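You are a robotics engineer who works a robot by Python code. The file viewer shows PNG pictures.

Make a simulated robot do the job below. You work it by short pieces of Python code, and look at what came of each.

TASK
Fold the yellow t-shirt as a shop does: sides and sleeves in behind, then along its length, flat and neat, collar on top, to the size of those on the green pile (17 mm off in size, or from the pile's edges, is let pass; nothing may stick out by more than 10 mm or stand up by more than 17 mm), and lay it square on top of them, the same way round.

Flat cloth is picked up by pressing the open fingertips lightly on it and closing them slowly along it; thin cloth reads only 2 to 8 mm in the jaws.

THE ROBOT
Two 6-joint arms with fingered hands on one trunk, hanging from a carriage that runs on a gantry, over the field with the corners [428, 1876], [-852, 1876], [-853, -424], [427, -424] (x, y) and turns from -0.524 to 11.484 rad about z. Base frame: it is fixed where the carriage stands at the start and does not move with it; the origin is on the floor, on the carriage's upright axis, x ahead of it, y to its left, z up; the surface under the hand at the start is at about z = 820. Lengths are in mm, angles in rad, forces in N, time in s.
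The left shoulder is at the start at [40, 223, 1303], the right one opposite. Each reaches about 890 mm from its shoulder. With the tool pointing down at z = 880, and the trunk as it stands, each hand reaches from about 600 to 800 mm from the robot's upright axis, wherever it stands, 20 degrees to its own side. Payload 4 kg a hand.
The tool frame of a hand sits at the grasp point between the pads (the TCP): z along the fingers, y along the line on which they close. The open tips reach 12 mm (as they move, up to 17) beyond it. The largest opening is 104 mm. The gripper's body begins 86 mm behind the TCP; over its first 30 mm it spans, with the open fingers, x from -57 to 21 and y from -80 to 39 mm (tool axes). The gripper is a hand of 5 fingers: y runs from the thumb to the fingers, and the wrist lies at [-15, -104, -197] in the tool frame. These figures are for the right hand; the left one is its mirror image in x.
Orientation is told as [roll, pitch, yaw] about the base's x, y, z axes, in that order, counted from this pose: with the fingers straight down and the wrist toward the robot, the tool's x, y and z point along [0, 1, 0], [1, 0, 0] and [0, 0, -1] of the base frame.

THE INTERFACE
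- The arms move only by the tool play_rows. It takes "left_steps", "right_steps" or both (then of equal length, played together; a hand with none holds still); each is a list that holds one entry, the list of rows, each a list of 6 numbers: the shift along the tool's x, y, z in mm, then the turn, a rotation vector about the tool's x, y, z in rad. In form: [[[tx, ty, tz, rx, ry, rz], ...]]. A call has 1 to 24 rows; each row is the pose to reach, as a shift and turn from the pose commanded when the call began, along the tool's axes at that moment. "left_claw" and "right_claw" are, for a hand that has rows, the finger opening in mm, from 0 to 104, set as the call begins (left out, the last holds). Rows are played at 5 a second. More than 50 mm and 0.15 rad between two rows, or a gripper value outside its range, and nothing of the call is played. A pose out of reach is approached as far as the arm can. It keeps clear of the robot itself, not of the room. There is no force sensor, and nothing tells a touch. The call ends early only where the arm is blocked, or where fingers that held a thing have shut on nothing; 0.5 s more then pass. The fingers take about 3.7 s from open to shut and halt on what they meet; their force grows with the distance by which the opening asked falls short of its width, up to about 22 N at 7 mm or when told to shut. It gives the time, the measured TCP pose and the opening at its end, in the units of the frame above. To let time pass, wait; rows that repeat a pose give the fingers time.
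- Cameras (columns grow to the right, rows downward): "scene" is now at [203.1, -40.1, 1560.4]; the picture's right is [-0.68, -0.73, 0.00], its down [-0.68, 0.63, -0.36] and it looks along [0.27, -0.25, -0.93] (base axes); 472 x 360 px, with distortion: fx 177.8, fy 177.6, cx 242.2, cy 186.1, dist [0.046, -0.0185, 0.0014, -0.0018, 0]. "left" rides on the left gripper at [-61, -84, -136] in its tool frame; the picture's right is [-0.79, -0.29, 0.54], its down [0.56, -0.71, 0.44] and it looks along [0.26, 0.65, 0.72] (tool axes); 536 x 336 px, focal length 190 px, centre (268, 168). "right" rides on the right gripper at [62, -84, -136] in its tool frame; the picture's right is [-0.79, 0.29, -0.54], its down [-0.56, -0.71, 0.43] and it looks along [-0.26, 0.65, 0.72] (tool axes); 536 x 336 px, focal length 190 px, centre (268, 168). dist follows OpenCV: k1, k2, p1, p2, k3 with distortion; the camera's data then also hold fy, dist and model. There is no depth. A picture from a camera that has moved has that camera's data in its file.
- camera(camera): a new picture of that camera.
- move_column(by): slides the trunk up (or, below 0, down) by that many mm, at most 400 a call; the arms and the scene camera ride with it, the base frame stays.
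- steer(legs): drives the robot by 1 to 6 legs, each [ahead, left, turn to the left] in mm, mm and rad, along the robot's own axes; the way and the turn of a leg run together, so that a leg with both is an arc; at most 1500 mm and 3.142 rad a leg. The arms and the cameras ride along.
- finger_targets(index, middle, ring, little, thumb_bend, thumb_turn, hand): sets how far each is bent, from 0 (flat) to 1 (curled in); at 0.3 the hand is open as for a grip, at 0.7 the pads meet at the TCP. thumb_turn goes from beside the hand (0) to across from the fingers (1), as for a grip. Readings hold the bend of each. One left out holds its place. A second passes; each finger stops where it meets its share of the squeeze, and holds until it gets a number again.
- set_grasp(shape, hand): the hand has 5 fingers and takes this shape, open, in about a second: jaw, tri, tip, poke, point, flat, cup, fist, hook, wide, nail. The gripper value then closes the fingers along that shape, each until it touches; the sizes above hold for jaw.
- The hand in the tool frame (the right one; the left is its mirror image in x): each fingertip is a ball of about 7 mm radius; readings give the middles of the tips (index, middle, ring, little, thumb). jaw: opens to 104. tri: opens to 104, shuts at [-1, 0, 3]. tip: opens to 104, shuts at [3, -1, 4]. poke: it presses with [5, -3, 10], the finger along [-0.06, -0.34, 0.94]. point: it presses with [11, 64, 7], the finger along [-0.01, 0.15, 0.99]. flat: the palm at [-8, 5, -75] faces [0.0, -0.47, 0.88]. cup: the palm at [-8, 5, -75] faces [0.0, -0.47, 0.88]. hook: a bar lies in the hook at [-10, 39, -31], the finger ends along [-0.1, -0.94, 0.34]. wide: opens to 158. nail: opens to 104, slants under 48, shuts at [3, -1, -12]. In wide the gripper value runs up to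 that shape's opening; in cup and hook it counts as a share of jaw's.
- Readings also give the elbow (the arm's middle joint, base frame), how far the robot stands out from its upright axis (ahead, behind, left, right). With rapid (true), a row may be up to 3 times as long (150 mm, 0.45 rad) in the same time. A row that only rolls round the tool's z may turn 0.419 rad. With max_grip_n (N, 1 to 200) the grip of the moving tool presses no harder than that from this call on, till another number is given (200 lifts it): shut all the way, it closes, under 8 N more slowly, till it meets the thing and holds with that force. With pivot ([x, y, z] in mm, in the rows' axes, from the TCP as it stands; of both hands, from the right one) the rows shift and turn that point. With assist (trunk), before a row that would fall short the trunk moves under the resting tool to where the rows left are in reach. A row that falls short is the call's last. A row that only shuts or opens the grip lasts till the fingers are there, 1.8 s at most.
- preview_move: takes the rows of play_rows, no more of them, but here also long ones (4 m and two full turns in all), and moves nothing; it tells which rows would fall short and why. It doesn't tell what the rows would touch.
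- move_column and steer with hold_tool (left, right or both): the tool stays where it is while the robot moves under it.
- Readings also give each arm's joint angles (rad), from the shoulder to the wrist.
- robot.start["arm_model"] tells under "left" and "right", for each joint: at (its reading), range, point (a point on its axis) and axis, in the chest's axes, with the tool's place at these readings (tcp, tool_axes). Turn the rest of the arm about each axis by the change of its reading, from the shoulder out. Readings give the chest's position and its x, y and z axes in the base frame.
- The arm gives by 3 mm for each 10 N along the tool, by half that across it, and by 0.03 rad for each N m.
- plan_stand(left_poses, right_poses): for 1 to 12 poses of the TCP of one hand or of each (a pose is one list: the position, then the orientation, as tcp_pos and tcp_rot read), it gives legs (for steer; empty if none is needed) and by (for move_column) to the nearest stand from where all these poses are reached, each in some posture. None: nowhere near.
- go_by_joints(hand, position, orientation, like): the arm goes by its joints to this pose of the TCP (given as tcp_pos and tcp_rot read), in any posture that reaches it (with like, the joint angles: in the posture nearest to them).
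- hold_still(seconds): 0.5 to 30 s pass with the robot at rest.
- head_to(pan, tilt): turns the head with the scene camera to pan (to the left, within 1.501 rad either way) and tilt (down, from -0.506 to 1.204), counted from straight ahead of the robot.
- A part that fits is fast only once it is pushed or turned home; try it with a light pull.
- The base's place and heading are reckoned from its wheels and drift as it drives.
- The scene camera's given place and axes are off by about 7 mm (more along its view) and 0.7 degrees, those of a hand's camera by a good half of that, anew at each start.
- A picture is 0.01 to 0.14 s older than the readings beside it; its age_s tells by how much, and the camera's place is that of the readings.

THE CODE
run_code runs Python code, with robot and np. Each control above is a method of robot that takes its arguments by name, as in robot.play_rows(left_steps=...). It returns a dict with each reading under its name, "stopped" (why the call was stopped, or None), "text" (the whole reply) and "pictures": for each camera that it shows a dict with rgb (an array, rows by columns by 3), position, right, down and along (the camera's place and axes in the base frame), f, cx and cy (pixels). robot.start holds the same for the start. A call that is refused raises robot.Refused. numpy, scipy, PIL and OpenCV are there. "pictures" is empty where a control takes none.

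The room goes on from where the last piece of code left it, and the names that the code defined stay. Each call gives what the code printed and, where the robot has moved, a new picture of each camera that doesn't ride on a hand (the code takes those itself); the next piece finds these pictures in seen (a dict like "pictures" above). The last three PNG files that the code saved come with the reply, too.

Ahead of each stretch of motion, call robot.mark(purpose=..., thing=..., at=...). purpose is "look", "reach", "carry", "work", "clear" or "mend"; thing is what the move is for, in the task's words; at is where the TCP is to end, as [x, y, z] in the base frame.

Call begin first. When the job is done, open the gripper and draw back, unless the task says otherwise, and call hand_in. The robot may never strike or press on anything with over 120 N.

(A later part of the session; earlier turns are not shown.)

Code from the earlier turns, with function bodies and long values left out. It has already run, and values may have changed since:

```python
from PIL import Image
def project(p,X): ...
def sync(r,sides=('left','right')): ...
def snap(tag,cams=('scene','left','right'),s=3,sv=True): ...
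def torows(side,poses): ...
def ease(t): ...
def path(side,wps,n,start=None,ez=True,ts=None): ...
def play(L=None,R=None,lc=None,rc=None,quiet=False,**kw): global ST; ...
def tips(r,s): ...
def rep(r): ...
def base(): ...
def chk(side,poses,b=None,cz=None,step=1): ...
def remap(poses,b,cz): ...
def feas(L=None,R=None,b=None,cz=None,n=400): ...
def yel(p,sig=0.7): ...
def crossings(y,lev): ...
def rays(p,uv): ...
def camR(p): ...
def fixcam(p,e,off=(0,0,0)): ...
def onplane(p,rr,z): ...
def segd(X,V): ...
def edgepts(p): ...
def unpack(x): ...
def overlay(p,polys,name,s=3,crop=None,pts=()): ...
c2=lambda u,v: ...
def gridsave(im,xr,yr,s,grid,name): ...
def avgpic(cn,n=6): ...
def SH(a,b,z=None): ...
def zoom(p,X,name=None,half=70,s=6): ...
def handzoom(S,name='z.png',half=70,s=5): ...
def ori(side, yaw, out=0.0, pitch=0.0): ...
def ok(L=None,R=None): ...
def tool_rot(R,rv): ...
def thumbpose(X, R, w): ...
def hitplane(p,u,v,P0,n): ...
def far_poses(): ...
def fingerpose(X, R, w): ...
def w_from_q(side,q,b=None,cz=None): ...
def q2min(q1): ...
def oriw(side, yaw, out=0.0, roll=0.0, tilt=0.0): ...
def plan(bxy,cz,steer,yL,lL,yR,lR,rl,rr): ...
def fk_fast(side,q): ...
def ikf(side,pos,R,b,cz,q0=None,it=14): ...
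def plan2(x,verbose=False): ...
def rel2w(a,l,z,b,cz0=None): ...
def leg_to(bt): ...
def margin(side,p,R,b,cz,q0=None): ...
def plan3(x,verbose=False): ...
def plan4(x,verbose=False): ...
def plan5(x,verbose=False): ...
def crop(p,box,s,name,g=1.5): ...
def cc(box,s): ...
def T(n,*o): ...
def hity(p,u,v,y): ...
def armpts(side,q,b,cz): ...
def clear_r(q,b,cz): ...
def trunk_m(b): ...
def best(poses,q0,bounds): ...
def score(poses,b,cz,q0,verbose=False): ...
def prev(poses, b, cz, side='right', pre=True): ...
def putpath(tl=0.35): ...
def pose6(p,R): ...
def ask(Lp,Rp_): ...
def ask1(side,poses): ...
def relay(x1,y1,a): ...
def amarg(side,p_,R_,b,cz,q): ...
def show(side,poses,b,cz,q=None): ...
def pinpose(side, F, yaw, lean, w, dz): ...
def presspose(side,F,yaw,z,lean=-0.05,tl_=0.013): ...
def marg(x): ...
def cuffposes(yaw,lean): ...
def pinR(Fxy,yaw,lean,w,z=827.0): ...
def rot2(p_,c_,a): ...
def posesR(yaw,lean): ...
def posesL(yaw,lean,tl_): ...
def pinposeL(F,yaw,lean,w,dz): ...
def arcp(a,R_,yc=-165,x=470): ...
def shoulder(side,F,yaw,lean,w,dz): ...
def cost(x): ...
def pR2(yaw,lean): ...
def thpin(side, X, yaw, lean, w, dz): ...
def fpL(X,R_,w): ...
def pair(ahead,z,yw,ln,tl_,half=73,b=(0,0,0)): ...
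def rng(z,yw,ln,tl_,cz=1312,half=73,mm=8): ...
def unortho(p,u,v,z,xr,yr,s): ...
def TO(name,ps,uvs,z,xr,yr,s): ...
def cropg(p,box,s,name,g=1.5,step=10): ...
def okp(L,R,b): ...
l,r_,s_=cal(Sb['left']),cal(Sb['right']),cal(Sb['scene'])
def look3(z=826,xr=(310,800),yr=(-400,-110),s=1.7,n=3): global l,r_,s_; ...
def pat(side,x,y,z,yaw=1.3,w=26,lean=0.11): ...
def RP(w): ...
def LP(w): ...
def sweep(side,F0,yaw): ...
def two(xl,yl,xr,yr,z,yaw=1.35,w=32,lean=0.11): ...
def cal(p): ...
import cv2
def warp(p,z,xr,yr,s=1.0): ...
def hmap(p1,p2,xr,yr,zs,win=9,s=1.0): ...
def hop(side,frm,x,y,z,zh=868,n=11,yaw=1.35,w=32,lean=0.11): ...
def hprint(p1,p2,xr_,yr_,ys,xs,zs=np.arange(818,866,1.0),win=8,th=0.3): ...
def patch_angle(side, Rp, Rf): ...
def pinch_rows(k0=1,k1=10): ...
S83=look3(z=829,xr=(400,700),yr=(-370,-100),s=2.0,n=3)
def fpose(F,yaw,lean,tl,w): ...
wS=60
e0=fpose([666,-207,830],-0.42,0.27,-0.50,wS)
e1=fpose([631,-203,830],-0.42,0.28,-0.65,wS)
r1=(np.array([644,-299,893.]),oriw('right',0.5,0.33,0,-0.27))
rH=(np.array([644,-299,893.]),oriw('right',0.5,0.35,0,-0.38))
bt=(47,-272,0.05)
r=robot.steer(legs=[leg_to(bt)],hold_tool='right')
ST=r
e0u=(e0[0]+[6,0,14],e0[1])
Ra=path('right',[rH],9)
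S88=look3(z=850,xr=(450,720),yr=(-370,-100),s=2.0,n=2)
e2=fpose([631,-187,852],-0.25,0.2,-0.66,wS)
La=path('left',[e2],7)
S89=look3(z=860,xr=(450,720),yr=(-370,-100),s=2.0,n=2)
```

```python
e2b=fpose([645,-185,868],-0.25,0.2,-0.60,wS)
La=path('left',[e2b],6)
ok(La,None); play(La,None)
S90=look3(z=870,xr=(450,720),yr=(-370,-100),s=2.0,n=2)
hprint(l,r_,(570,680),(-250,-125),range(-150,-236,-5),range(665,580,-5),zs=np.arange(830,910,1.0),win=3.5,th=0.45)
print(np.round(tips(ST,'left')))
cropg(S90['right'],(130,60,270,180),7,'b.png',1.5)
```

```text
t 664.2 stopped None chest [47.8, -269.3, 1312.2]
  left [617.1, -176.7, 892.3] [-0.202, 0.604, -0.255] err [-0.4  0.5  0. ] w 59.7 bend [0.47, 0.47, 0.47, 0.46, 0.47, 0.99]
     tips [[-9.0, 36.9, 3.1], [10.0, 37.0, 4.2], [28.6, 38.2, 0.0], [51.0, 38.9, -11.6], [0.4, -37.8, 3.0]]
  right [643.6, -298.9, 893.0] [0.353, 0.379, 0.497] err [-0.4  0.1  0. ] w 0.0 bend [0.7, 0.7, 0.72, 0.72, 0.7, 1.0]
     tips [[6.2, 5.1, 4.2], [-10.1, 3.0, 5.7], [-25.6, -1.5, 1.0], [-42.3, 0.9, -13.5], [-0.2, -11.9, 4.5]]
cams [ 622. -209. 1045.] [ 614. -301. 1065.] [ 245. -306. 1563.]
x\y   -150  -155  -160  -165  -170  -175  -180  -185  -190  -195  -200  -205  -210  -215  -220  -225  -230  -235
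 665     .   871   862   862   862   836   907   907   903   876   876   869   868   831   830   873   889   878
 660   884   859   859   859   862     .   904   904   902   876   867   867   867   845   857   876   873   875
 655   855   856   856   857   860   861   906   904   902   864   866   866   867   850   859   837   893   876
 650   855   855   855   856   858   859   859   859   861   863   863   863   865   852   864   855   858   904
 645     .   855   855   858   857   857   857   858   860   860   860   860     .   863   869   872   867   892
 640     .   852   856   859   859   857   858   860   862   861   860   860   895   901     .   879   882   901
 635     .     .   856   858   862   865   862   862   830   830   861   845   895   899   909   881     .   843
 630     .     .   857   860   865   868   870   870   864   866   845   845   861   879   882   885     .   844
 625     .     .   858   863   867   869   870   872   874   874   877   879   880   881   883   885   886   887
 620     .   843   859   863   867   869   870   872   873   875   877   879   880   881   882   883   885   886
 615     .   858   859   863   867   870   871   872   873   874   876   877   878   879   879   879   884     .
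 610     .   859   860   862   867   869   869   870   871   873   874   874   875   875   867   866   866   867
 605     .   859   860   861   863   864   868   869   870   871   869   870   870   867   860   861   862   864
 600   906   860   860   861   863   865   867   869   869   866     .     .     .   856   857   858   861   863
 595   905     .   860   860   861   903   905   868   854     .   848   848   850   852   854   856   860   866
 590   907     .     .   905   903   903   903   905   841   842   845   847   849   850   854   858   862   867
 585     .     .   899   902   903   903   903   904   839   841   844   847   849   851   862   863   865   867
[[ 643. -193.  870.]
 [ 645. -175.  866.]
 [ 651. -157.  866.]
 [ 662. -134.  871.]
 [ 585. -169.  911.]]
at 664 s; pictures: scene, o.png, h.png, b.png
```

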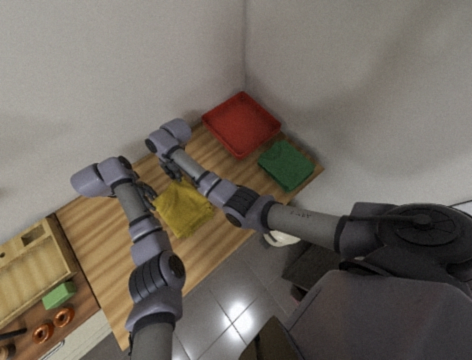

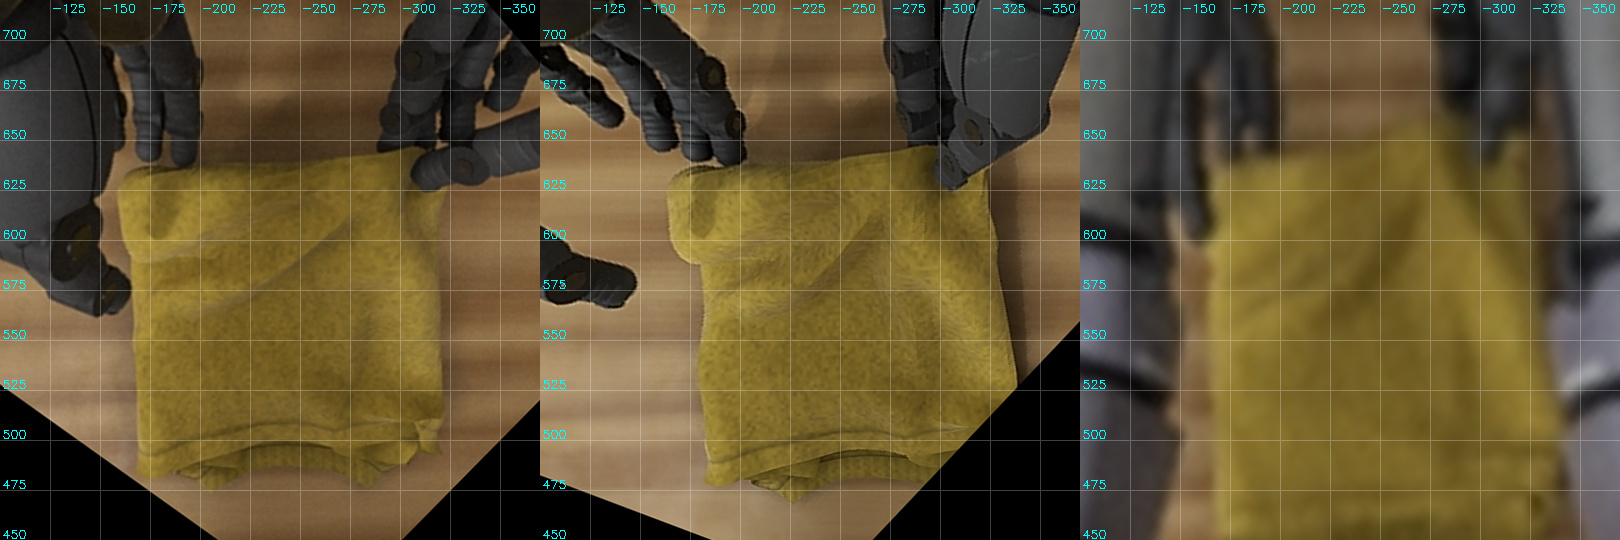

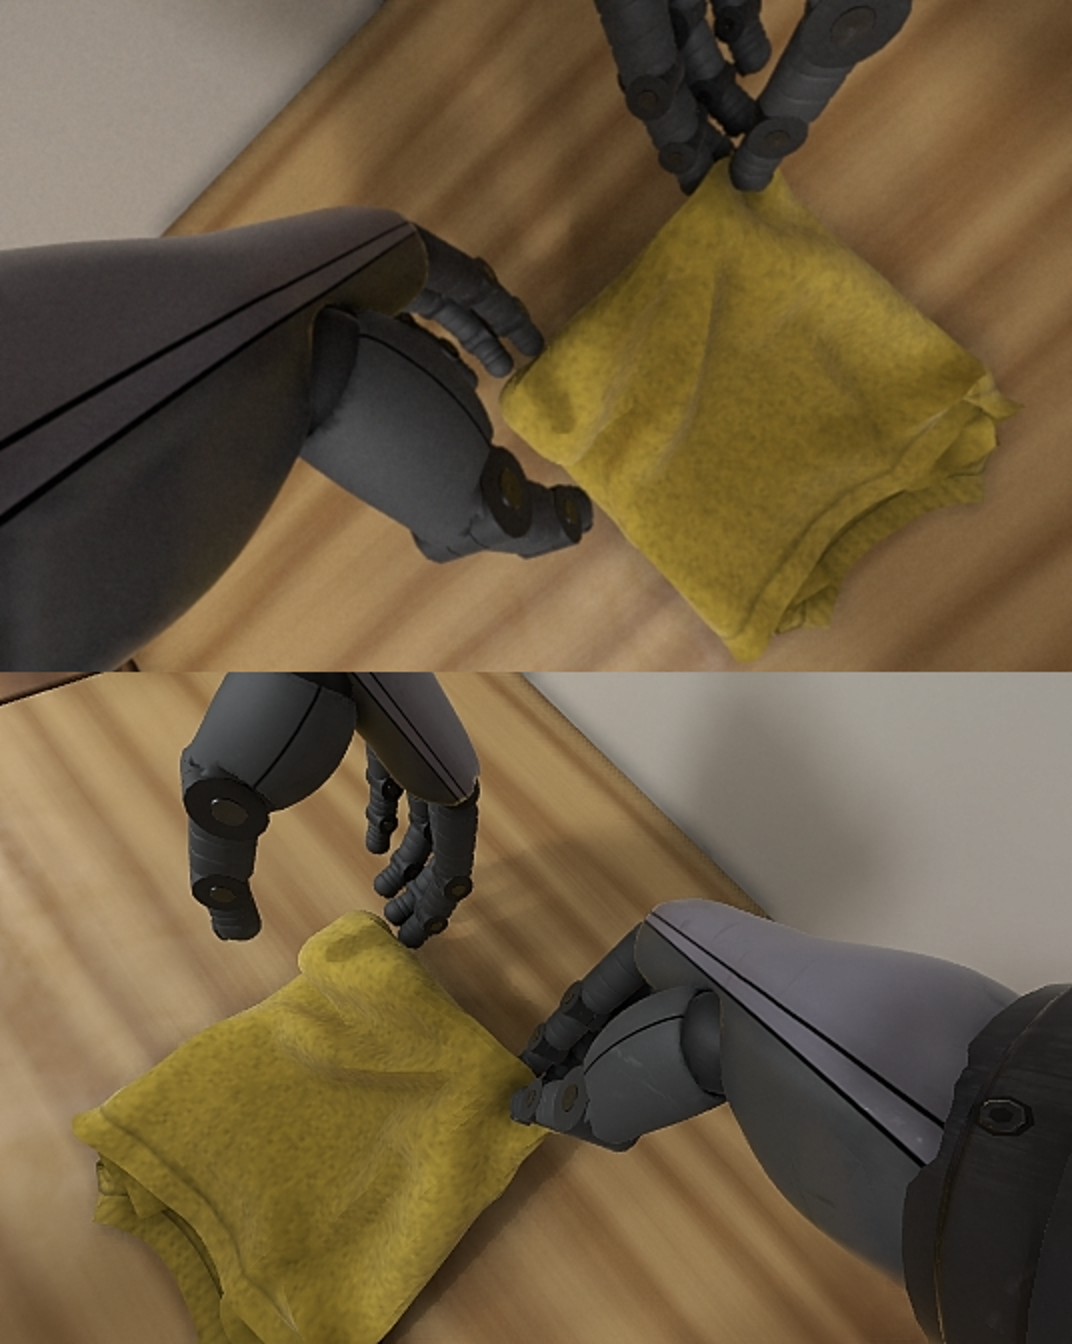

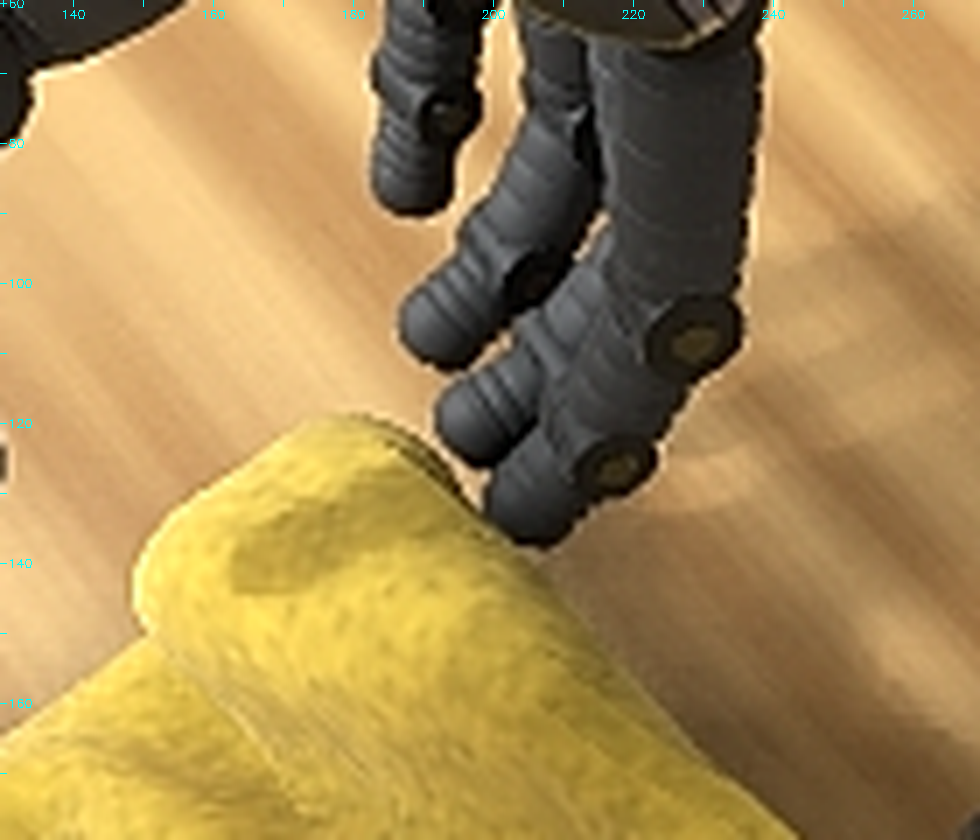

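```python
robot.mark(purpose='mend',thing='yellow t-shirt left fold corner',at=[619,-185,849])
g0=fpose([651,-190,843],-0.25,0.2,-0.60,wS); g1=fpose([623,-187,837.5],-0.25,0.2,-0.72,wS)
La=path('left',[fpose([653,-188,858],-0.25,0.2,-0.59,wS),g0,fpose([640,-189,837],-0.25,0.2,-0.65,wS),g1],11)
Lc=[fpose([623,-187,837.5+0.4*k],-0.25,0.2,-0.72+0.004*k,max(wS-5.3*k,3)) for k in range(1,14)]
ok(La+Lc,None); play(La,None,quiet=True)
S91=look3(z=860,xr=(520,720),yr=(-330,-100),s=2.3,n=1)
print(np.round(tips(ST,'left')))
hprint(l,r_,(570,680),(-250,-125),range(-155,-216,-5),range(650,580,-5),zs=np.arange(830,910,1.0),win=3.5,th=0.45)
```

```text
cams [ 619. -217. 1015.] [ 614. -301. 1065.] [ 245. -306. 1563.]
[[ 622. -196.  840.]
 [ 623. -178.  836.]
 [ 629. -159.  836.]
 [ 640. -137.  841.]
 [ 569. -173.  888.]]
x\y   -155  -160  -165  -170  -175  -180  -185  -190  -195  -200  -205  -210  -215
 650   836   836   830   834   840   845   848   850   832   845   846   830   832
 645   836   838   830   833   836   844   847   849   851   855   845   844   846
 640     .   838   830   833   836   843   847   848   849   842   845   845   849
 635     .     .   840   842   848   843   849   877   877   845   851   855   877
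 630     .     .   845   854   860   863   867   871   871   872   874   876   878
 625     .     .     .   858   863   864   866   869   870   872   875   876   878
 620     .     .   848   875   877   864   867   869   870   872   874   876   877
 615   863   870   872   874   876   866   867   868   869   871   872   873   873
 610   864   868   869   871   865   866   867   867   867   868   869   869   868
 605   862     .   865   866   864   865   866   866   864   865   866   866   857
 600   850   852   857   861   863   864   864   860   859   852   852   852   855
 595   848   849   853   857   846   853   855   846   843   846   847   848   852
 590   846   842   845   842   846   849   841   842   842   845   846   848   850
 585     .   830   834   901   901   835   838   840   841   845   847   848     .
at 667 s; pictures: scene, _t.png, o.png, h.png
```

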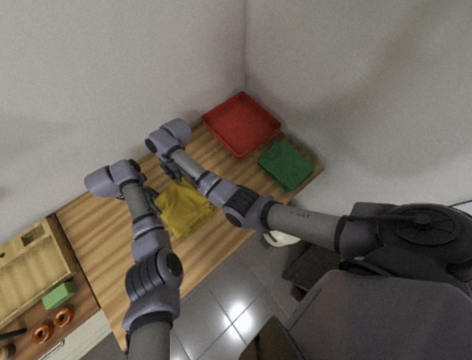

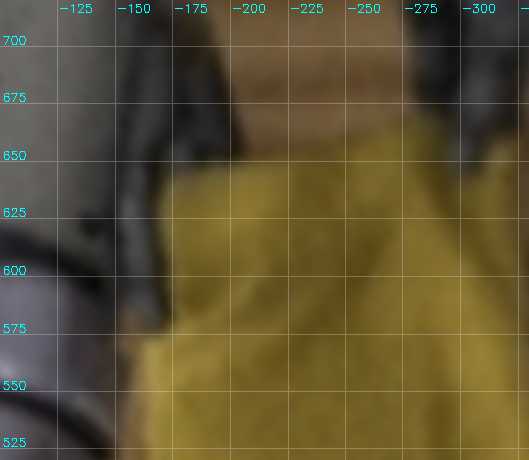

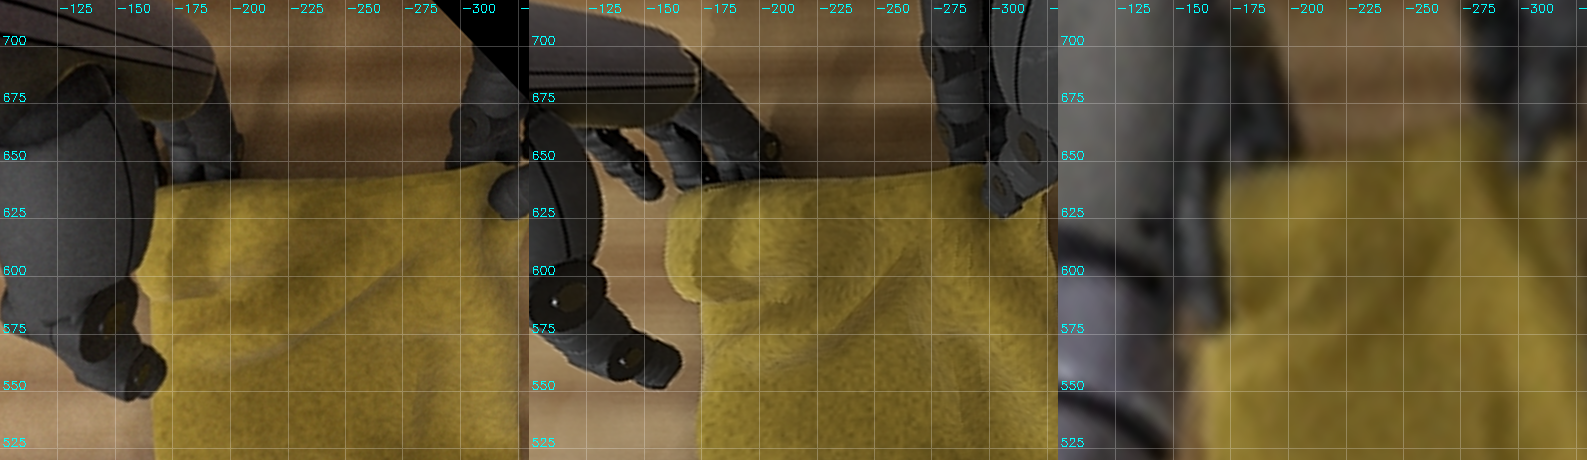

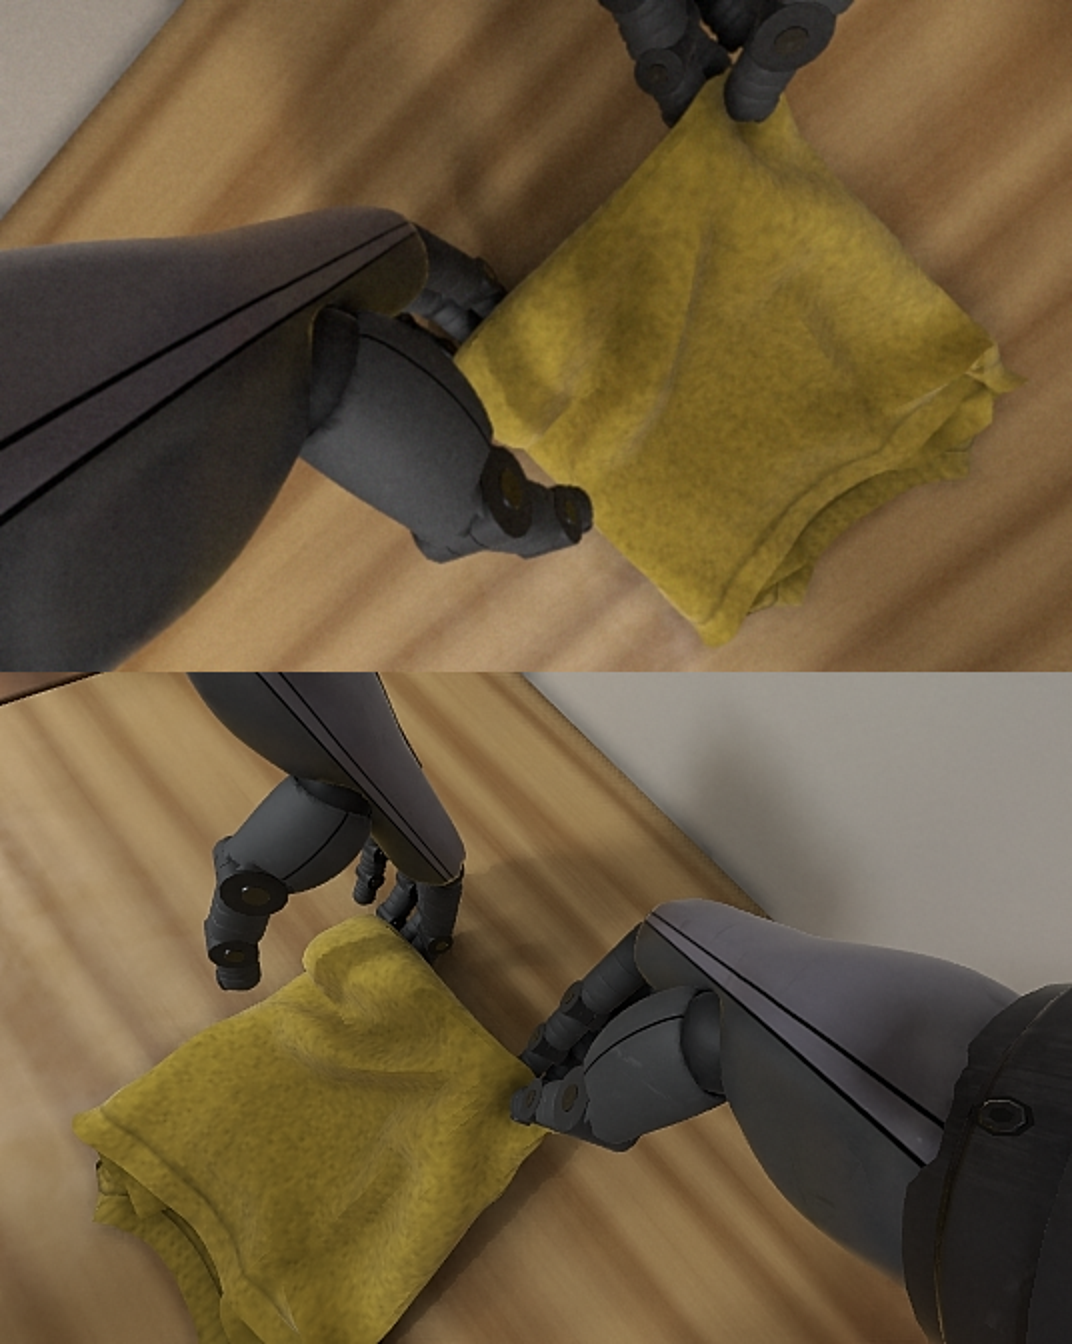

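```python
def hp(a):
    a=np.log(a[...,:2].sum(-1)+5); return cv2.GaussianBlur(a,(0,0),0.8)-cv2.GaussianBlur(a,(0,0),3.5)
p83=cal(S83['left']); p83r=cal(S83['right'])
REF=[(hp(warp(p,838,(520,650),(-335,-130),1.0)).astype(np.float32)) for p in (p83,p83r)]
def patch(p,X,n,ang,h=8):
    n=np.array(n,float); n/=np.linalg.norm(n); u=np.array([np.cos(ang),np.sin(ang),0.]); u-=n*(u@n); u/=np.linalg.norm(u); v=np.cross(n,u)
    k=np.arange(h+8,-h-9,-1.0); U,V=np.meshgrid(k,k,indexing='ij')
    P=np.asarray(X,float)+U[...,None]*u+V[...,None]*v
    uv=project(p,P).astype(np.float32)
    return hp(cv2.remap(np.asarray(p['rgb']).astype(np.float32),uv[...,0],uv[...,1],cv2.INTER_LINEAR))[8:-8,8:-8].astype(np.float32)
def match(X,cams,h=8):
    best=[]
    for sx in (-0.8,-0.4,0,0.4):
      for sy in (-0.3,0,0.4):
        for ang in (-0.25,-0.12,0,0.12,0.25):
            sc=0
            for p in cams:
                t=patch(p,X,[sx,sy,1],ang,h)
                for Rf in REF: sc=sc+cv2.matchTemplate(Rf,t,cv2.TM_CCOEFF_NORMED)
            sc/=2*len(cams); i,j=np.unravel_index(sc.argmax(),sc.shape)
            best.append((round(float(sc.max()),2),650-i-h,-130-j-h,sx,sy,ang))
    best.sort(reverse=True); return best[:3]
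for X in [(625,-190,870),(615,-190,869),(610,-180,866),(622,-210,876),(625,-235,887),(620,-265,885),(610,-295,872),(620,-280,887),(575,-190,844),(575,-175,836)]:
    print(X,match(X,[l,r_]))
```

```text
(625, -190, 870) [(0.57, np.int64(597), np.int64(-191), 0.4, 0.4, 0.25), (0.53, np.int64(597), np.int64(-191), 0.4, 0.4, 0.12), (0.52, np.int64(565), np.int64(-271), 0.4, 0.4, -0.25)]
(615, -190, 869) [(0.63, np.int64(561), np.int64(-213), -0.4, 0, -0.12), (0.62, np.int64(600), np.int64(-185), 0, 0.4, 0.12), (0.62, np.int64(561), np.int64(-213), 0, 0, 0)]
(610, -180, 866) [(0.7, np.int64(593), np.int64(-155), -0.8, 0, -0.25), (0.7, np.int64(592), np.int64(-155), -0.4, 0, -0.25), (0.69, np.int64(592), np.int64(-155), -0.4, -0.3, -0.25)]
(622, -210, 876) [(0.7, np.int64(624), np.int64(-197), -0.4, 0, 0.12), (0.68, np.int64(624), np.int64(-198), 0, 0, 0.12), (0.67, np.int64(624), np.int64(-198), 0, 0.4, 0.12)]
(625, -235, 887) [(0.54, np.int64(547), np.int64(-308), 0, 0.4, -0.12), (0.53, np.int64(637), np.int64(-232), 0, 0.4, 0), (0.53, np.int64(637), np.int64(-239), 0, 0.4, 0.12)]
(620, -265, 885) [(0.67, np.int64(613), np.int64(-252), -0.8, 0.4, 0), (0.66, np.int64(613), np.int64(-252), -0.8, 0, 0), (0.62, np.int64(614), np.int64(-252), -0.8, 0.4, -0.12)]
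(610, -295, 872) [(0.41, np.int64(579), np.int64(-201), 0.4, 0.4, 0.25), (0.41, np.int64(579), np.int64(-201), 0.4, 0.4, 0.12), (0.41, np.int64(578), np.int64(-201), 0.4, 0.4, 0)]
(620, -280, 887) [(0.38, np.int64(611), np.int64(-270), 0.4, 0.4, 0.12), (0.38, np.int64(595), np.int64(-298), 0.4, 0, 0.25), (0.38, np.int64(582), np.int64(-293), 0.4, -0.3, -0.12)]
(575, -190, 844) [(0.71, np.int64(634), np.int64(-177), 0, 0, 0.12), (0.71, np.int64(634), np.int64(-178), 0.4, -0.3, 0.12), (0.71, np.int64(634), np.int64(-178), 0, -0.3, 0.12)]
(575, -175, 836) [(0.7, np.int64(642), np.int64(-209), -0.4, 0.4, 0.25), (0.69, np.int64(641), np.int64(-178), -0.8, 0.4, 0.25), (0.68, np.int64(642), np.int64(-208), 0, 0.4, 0.25)]
at 667 s; pictures: none, as the robot has not moved
```

```python
Lc=[]
for k in range(1,14):
    a=min(k/5,1.0); a=a*a*(3-2*a)
    Lc.append(fpose([623-7.5*a+0.25*max(k-7,0),-187+1.0*a,837.5+3.0*a+0.3*max(k-7,0)],-0.25,0.2,-0.72-0.03*a+0.008*max(k-7,0),max(wS-5.3*k,4)))
ok(Lc,None); play(Lc,None,lc=0)
S92=look3(z=860,xr=(450,720),yr=(-350,-100),s=2.1,n=2)
print(np.round(tips(ST,'left')))
cropg(S92['right'],(120,70,260,190),7,'b.png',1.5)
```

```text
t 669.8 stopped None chest [47.8, -269.3, 1312.2]
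  left [612.1, -184.5, 851.3] [-0.201, 0.705, -0.251] err [-0.7 -0.4  0. ] w 0.0 bend [0.68, 0.69, 0.71, 0.72, 0.7, 1.0]
     tips [[-5.6, 4.0, 6.1], [10.7, 4.7, 6.0], [26.0, 1.3, 1.4], [43.3, 0.6, -12.0], [1.4, -12.9, 4.5]]
  right [643.5, -298.9, 893.0] [0.353, 0.379, 0.497] err [-0.5  0.1  0. ] w 0.0 bend [0.7, 0.7, 0.72, 0.72, 0.7, 1.0]
     tips [[6.2, 5.1, 4.2], [-10.1, 3.0, 5.7], [-25.6, -1.5, 1.0], [-42.3, 0.9, -13.5], [-0.2, -11.9, 4.5]]
cams [ 631. -221. 1002.] [ 614. -301. 1065.] [ 245. -306. 1563.]
[[ 610. -191.  845.]
 [ 613. -175.  842.]
 [ 615. -159.  845.]
 [ 626. -142.  853.]
 [ 600. -181.  856.]]
at 670 s; pictures: scene, o.png, h.png, b.png
```

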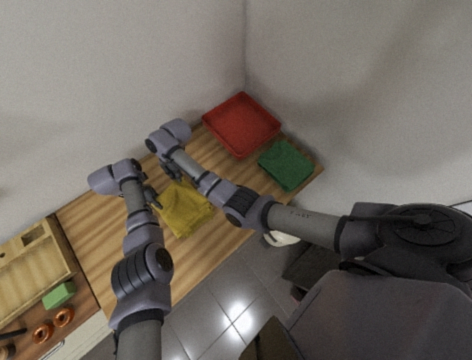

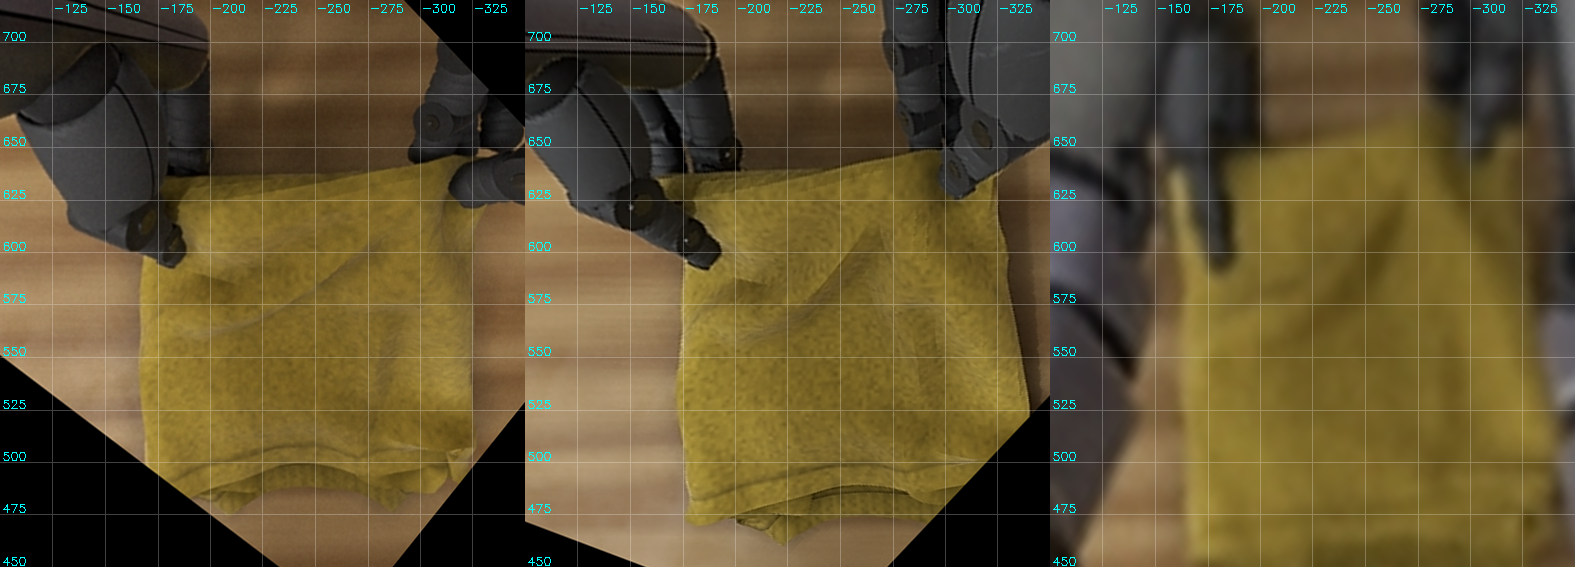

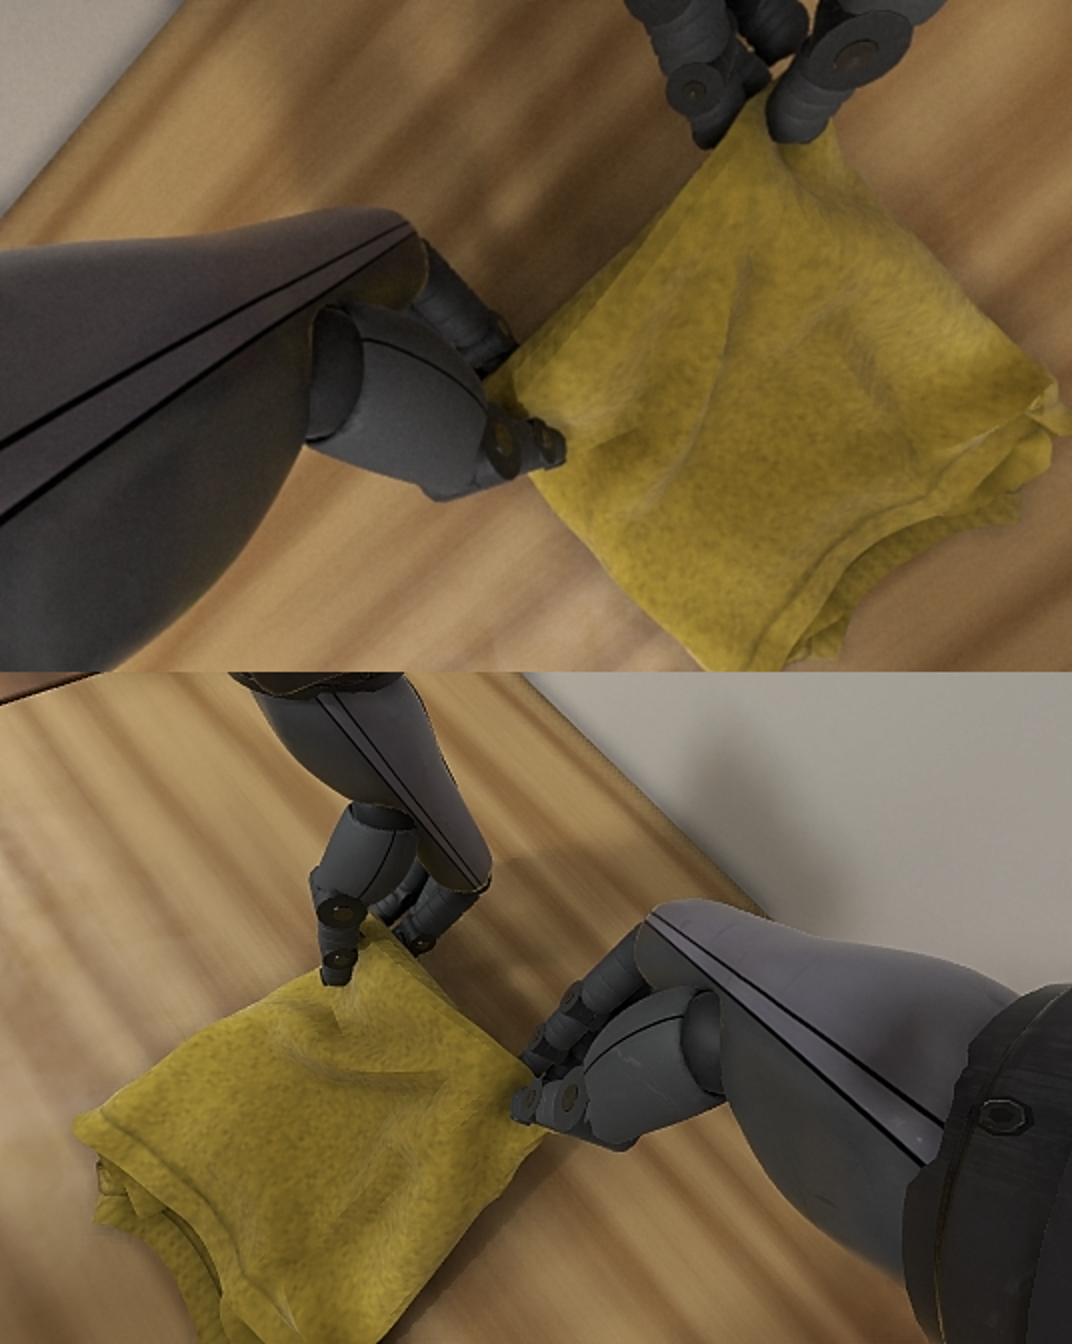

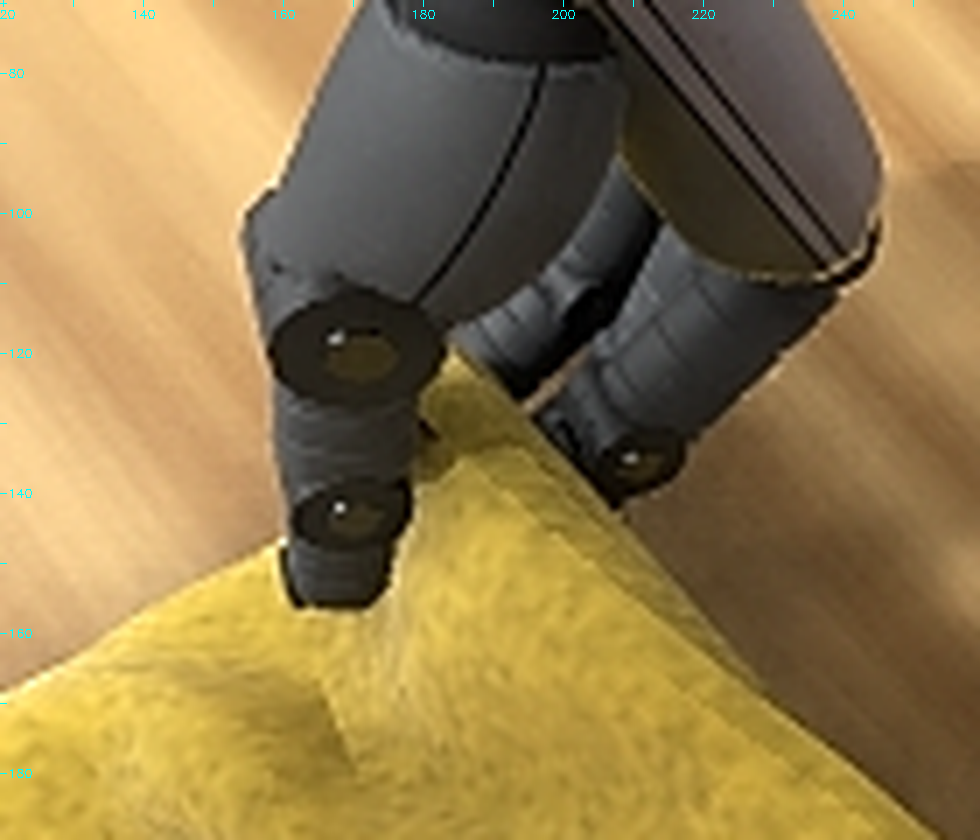

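```python
robot.mark(purpose='carry',thing='yellow t-shirt',at=[745,-303,1115])
l1=(np.array([636,-176,872.]),oriw('left',-0.25,0.19,0,-0.62)); r1=(np.array([656,-302,902.]),oriw('right',0.48,0.30,0,-0.36))
l2=(np.array([692,-171,968.]),oriw('left',-0.25,0.17,0,-0.32)); r2=(np.array([704,-303,995.]),oriw('right',0.44,0.2,0,-0.22))
l3=(np.array([742,-171,1090.]),oriw('left',-0.25,0.16,0,-0.05)); r3=(np.array([742,-303,1118.]),oriw('right',0.40,0.15,0,-0.05))
La=path('left',[l1,l2],16,ts=[0,0.27,1]); Ra=path('right',[r1,r2],16,ts=[0,0.27,1])
show('left',[l1,l2,l3],base(),1312); show('right',[r1,r2,r3],base(),1312)
print(feas(La+[l3],Ra+[r3]))
print([round(float(np.linalg.norm(a[0]-c[0]))) for a,c in zip(La,Ra)])
```

```text
l [ 636. -176.  872.] [ 0.92 -0.3   0.    0.6  -0.02 -1.52  0.05] m 21 lim 0 elb [ 361. -129. 1137.] wr [ 674. -132. 1088.]
l [ 692. -171.  968.] [ 0.89 -0.3   0.    0.97 -0.02 -1.56 -0.02] m 18 lim 0 elb [ 355. -131. 1128.] wr [ 666. -115. 1183.]
l [ 742. -171. 1090.] [ 1.   -0.3   0.    1.12  0.02 -1.55 -0.03] m 20 lim 0 elb [ 374. -130. 1159.] wr [ 662. -103. 1287.]
r [ 656. -302.  902.] [ 0.75 -0.26  0.    1.03  0.12 -1.57 -0.11] m 31 lim 0 elb [ 344. -387. 1090.] wr [ 660. -382. 1111.]
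r [ 704. -303.  995.] [ 0.87 -0.28  0.    1.1   0.07 -1.6  -0.11] m 29 lim 0 elb [ 366. -380. 1121.] wr [ 672. -377. 1204.]
r [ 742. -303. 1118.] [ 1.03 -0.28  0.    1.18  0.06 -1.64 -0.07] m 27 lim 0 elb [ 392. -377. 1167.] wr [ 672. -381. 1316.]
every row is in reach
[127, 128, 129, 130, 131, 131, 131, 132, 132, 133, 134, 134, 134, 135, 135, 135]
at 670 s; pictures: scene
```

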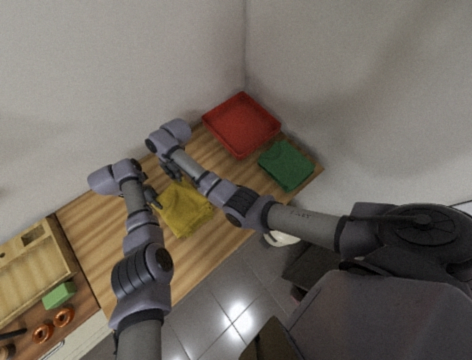

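```python
play(La,Ra)
def look(name='h.png',n=2):
    global l,r_,s_
    S={c:avgpic(c,n) for c in ('left','right','scene')}
    l,r_,s_=cal(S['left']),cal(S['right']),cal(S['scene'])
    Image.fromarray(np.clip(np.vstack([S['left']['rgb']*1.25,S['right']['rgb']*1.1]),0,255).astype(np.uint8)).resize((1072,1344),Image.BICUBIC).save(name)
    return S
S93=look()
uv=project(s_,np.array([620,-240,900.])); cropg(S93['scene'],(int(uv[0])-60,int(uv[1])-50,int(uv[0])+60,int(uv[1])+50),8,'s.png',1.4)
```

```text
t 673.4 stopped None chest [47.9, -269.3, 1312.2]
  left [692.0, -171.6, 968.4] [-0.171, 0.319, -0.246] err [-0.  -0.6  0.4] w 0.0 bend [0.68, 0.69, 0.71, 0.72, 0.7, 1.0]
     tips [[-6.2, 4.7, 5.0], [9.8, 6.7, 6.8], [26.0, 1.3, 1.4], [43.3, 0.6, -12.0], [1.0, -12.4, 4.3]]
  right [704.1, -302.8, 994.8] [0.202, 0.222, 0.44] err [ 0.1  0.2 -0.2] w 0.0 bend [0.69, 0.7, 0.72, 0.72, 0.7, 1.0]
     tips [[5.6, 6.7, 4.5], [-10.2, 3.5, 5.9], [-25.6, -1.5, 1.0], [-42.3, 0.9, -13.5], [0.5, -11.1, 4.1]]
at 674 s; pictures: scene, h.png, s.png
```

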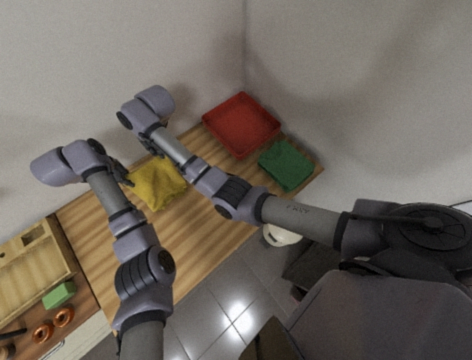

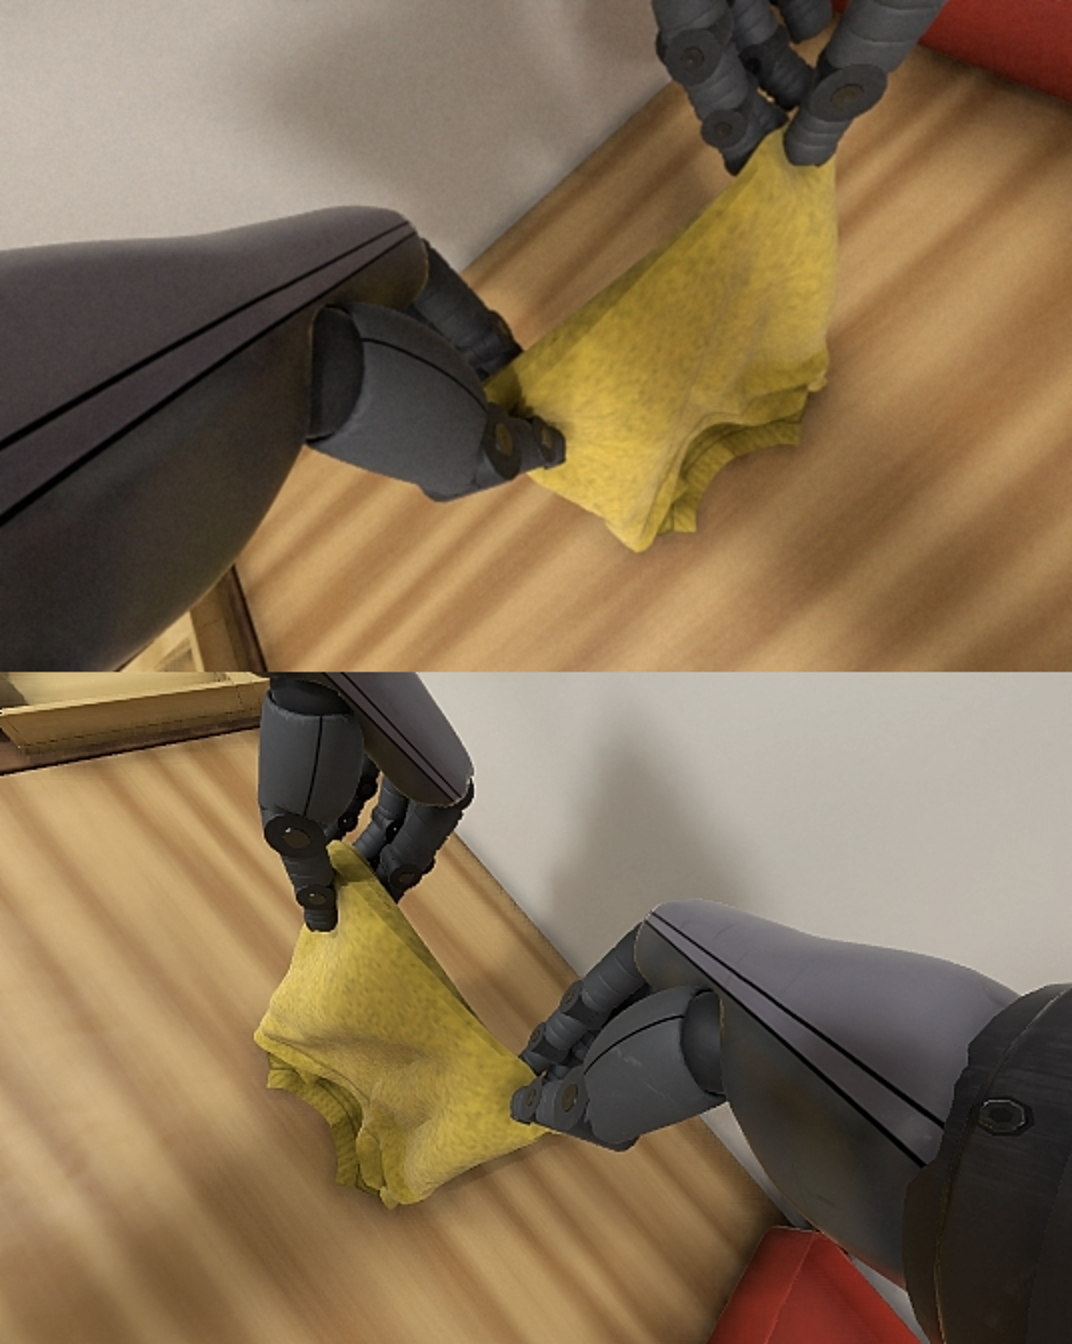

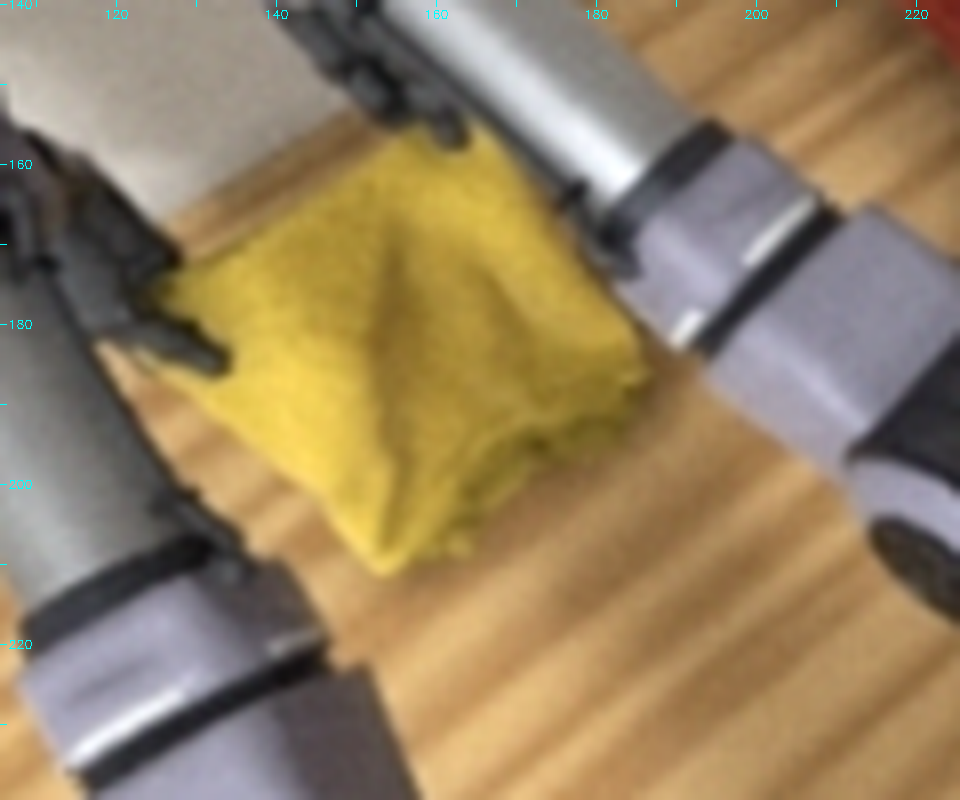

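```python
La=path('left',[l3],14); Ra=path('right',[r3],14)
ok(La,Ra); play(La,Ra)
S94=look()
def vortho(p,x,yr,zr,s=2.5,grid=25,g=1.3):
    zs=np.arange(zr[1],zr[0],-1/s); ys=np.arange(yr[1],yr[0],-1/s)
    Y,Z=np.meshgrid(ys,zs); W=np.stack([np.full_like(Y,x),Y,Z],-1)
    uv=project(p,W).astype(np.float32)
    im=cv2.remap(np.clip(np.asarray(p['rgb'])*g,0,255).astype(np.uint8),uv[...,0],uv[...,1],cv2.INTER_CUBIC); ov=im.copy()
    for z in range(int(np.ceil(zr[0]/grid))*grid,int(zr[1]),grid):
        r=int(round((zr[1]-z)*s)); cv2.line(ov,(0,r),(im.shape[1],r),(255,255,255),1)
    for y in range(int(np.ceil(yr[0]/grid))*grid,int(yr[1]),grid):
        c=int(round((yr[1]-y)*s)); cv2.line(ov,(c,0),(c,im.shape[0]),(255,255,255),1)
    im=cv2.addWeighted(ov,0.25,im,0.75,0)
    for z in range(int(np.ceil(zr[0]/grid))*grid,int(zr[1]),grid): cv2.putText(im,str(z),(2,int(round((zr[1]-z)*s))-2),0,0.4,(0,255,255),1)
    for y in range(int(np.ceil(yr[0]/grid))*grid,int(yr[1]),grid): cv2.putText(im,str(y),(int(round((yr[1]-y)*s))+1,12),0,0.4,(0,255,255),1)
    return im
Image.fromarray(np.hstack([vortho(p,738,(-370,-110),(850,1160),2.0) for p in (l,r_,s_)])).save('o.png')
```

```text
t 677.0 stopped None chest [47.7, -269.3, 1312.2]
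  left [741.3, -171.2, 1089.7] [-0.157, 0.051, -0.25] err [-0.7 -0.2 -0.3] w 0.0 bend [0.68, 0.69, 0.71, 0.72, 0.7, 1.0]
     tips [[-6.2, 4.7, 5.0], [9.8, 6.7, 6.8], [26.0, 1.3, 1.4], [43.3, 0.6, -12.0], [1.0, -12.4, 4.3]]
  right [741.7, -302.6, 1117.4] [0.147, 0.051, 0.405] err [-0.3  0.4 -0.6] w 0.0 bend [0.68, 0.69, 0.72, 0.72, 0.7, 1.0]
     tips [[6.5, 6.4, 4.8], [-9.3, 5.1, 6.7], [-25.6, -1.5, 1.0], [-42.3, 0.9, -13.5], [-0.3, -9.8, 4.6]]
at 677 s; pictures: scene, h.png, o.png
```

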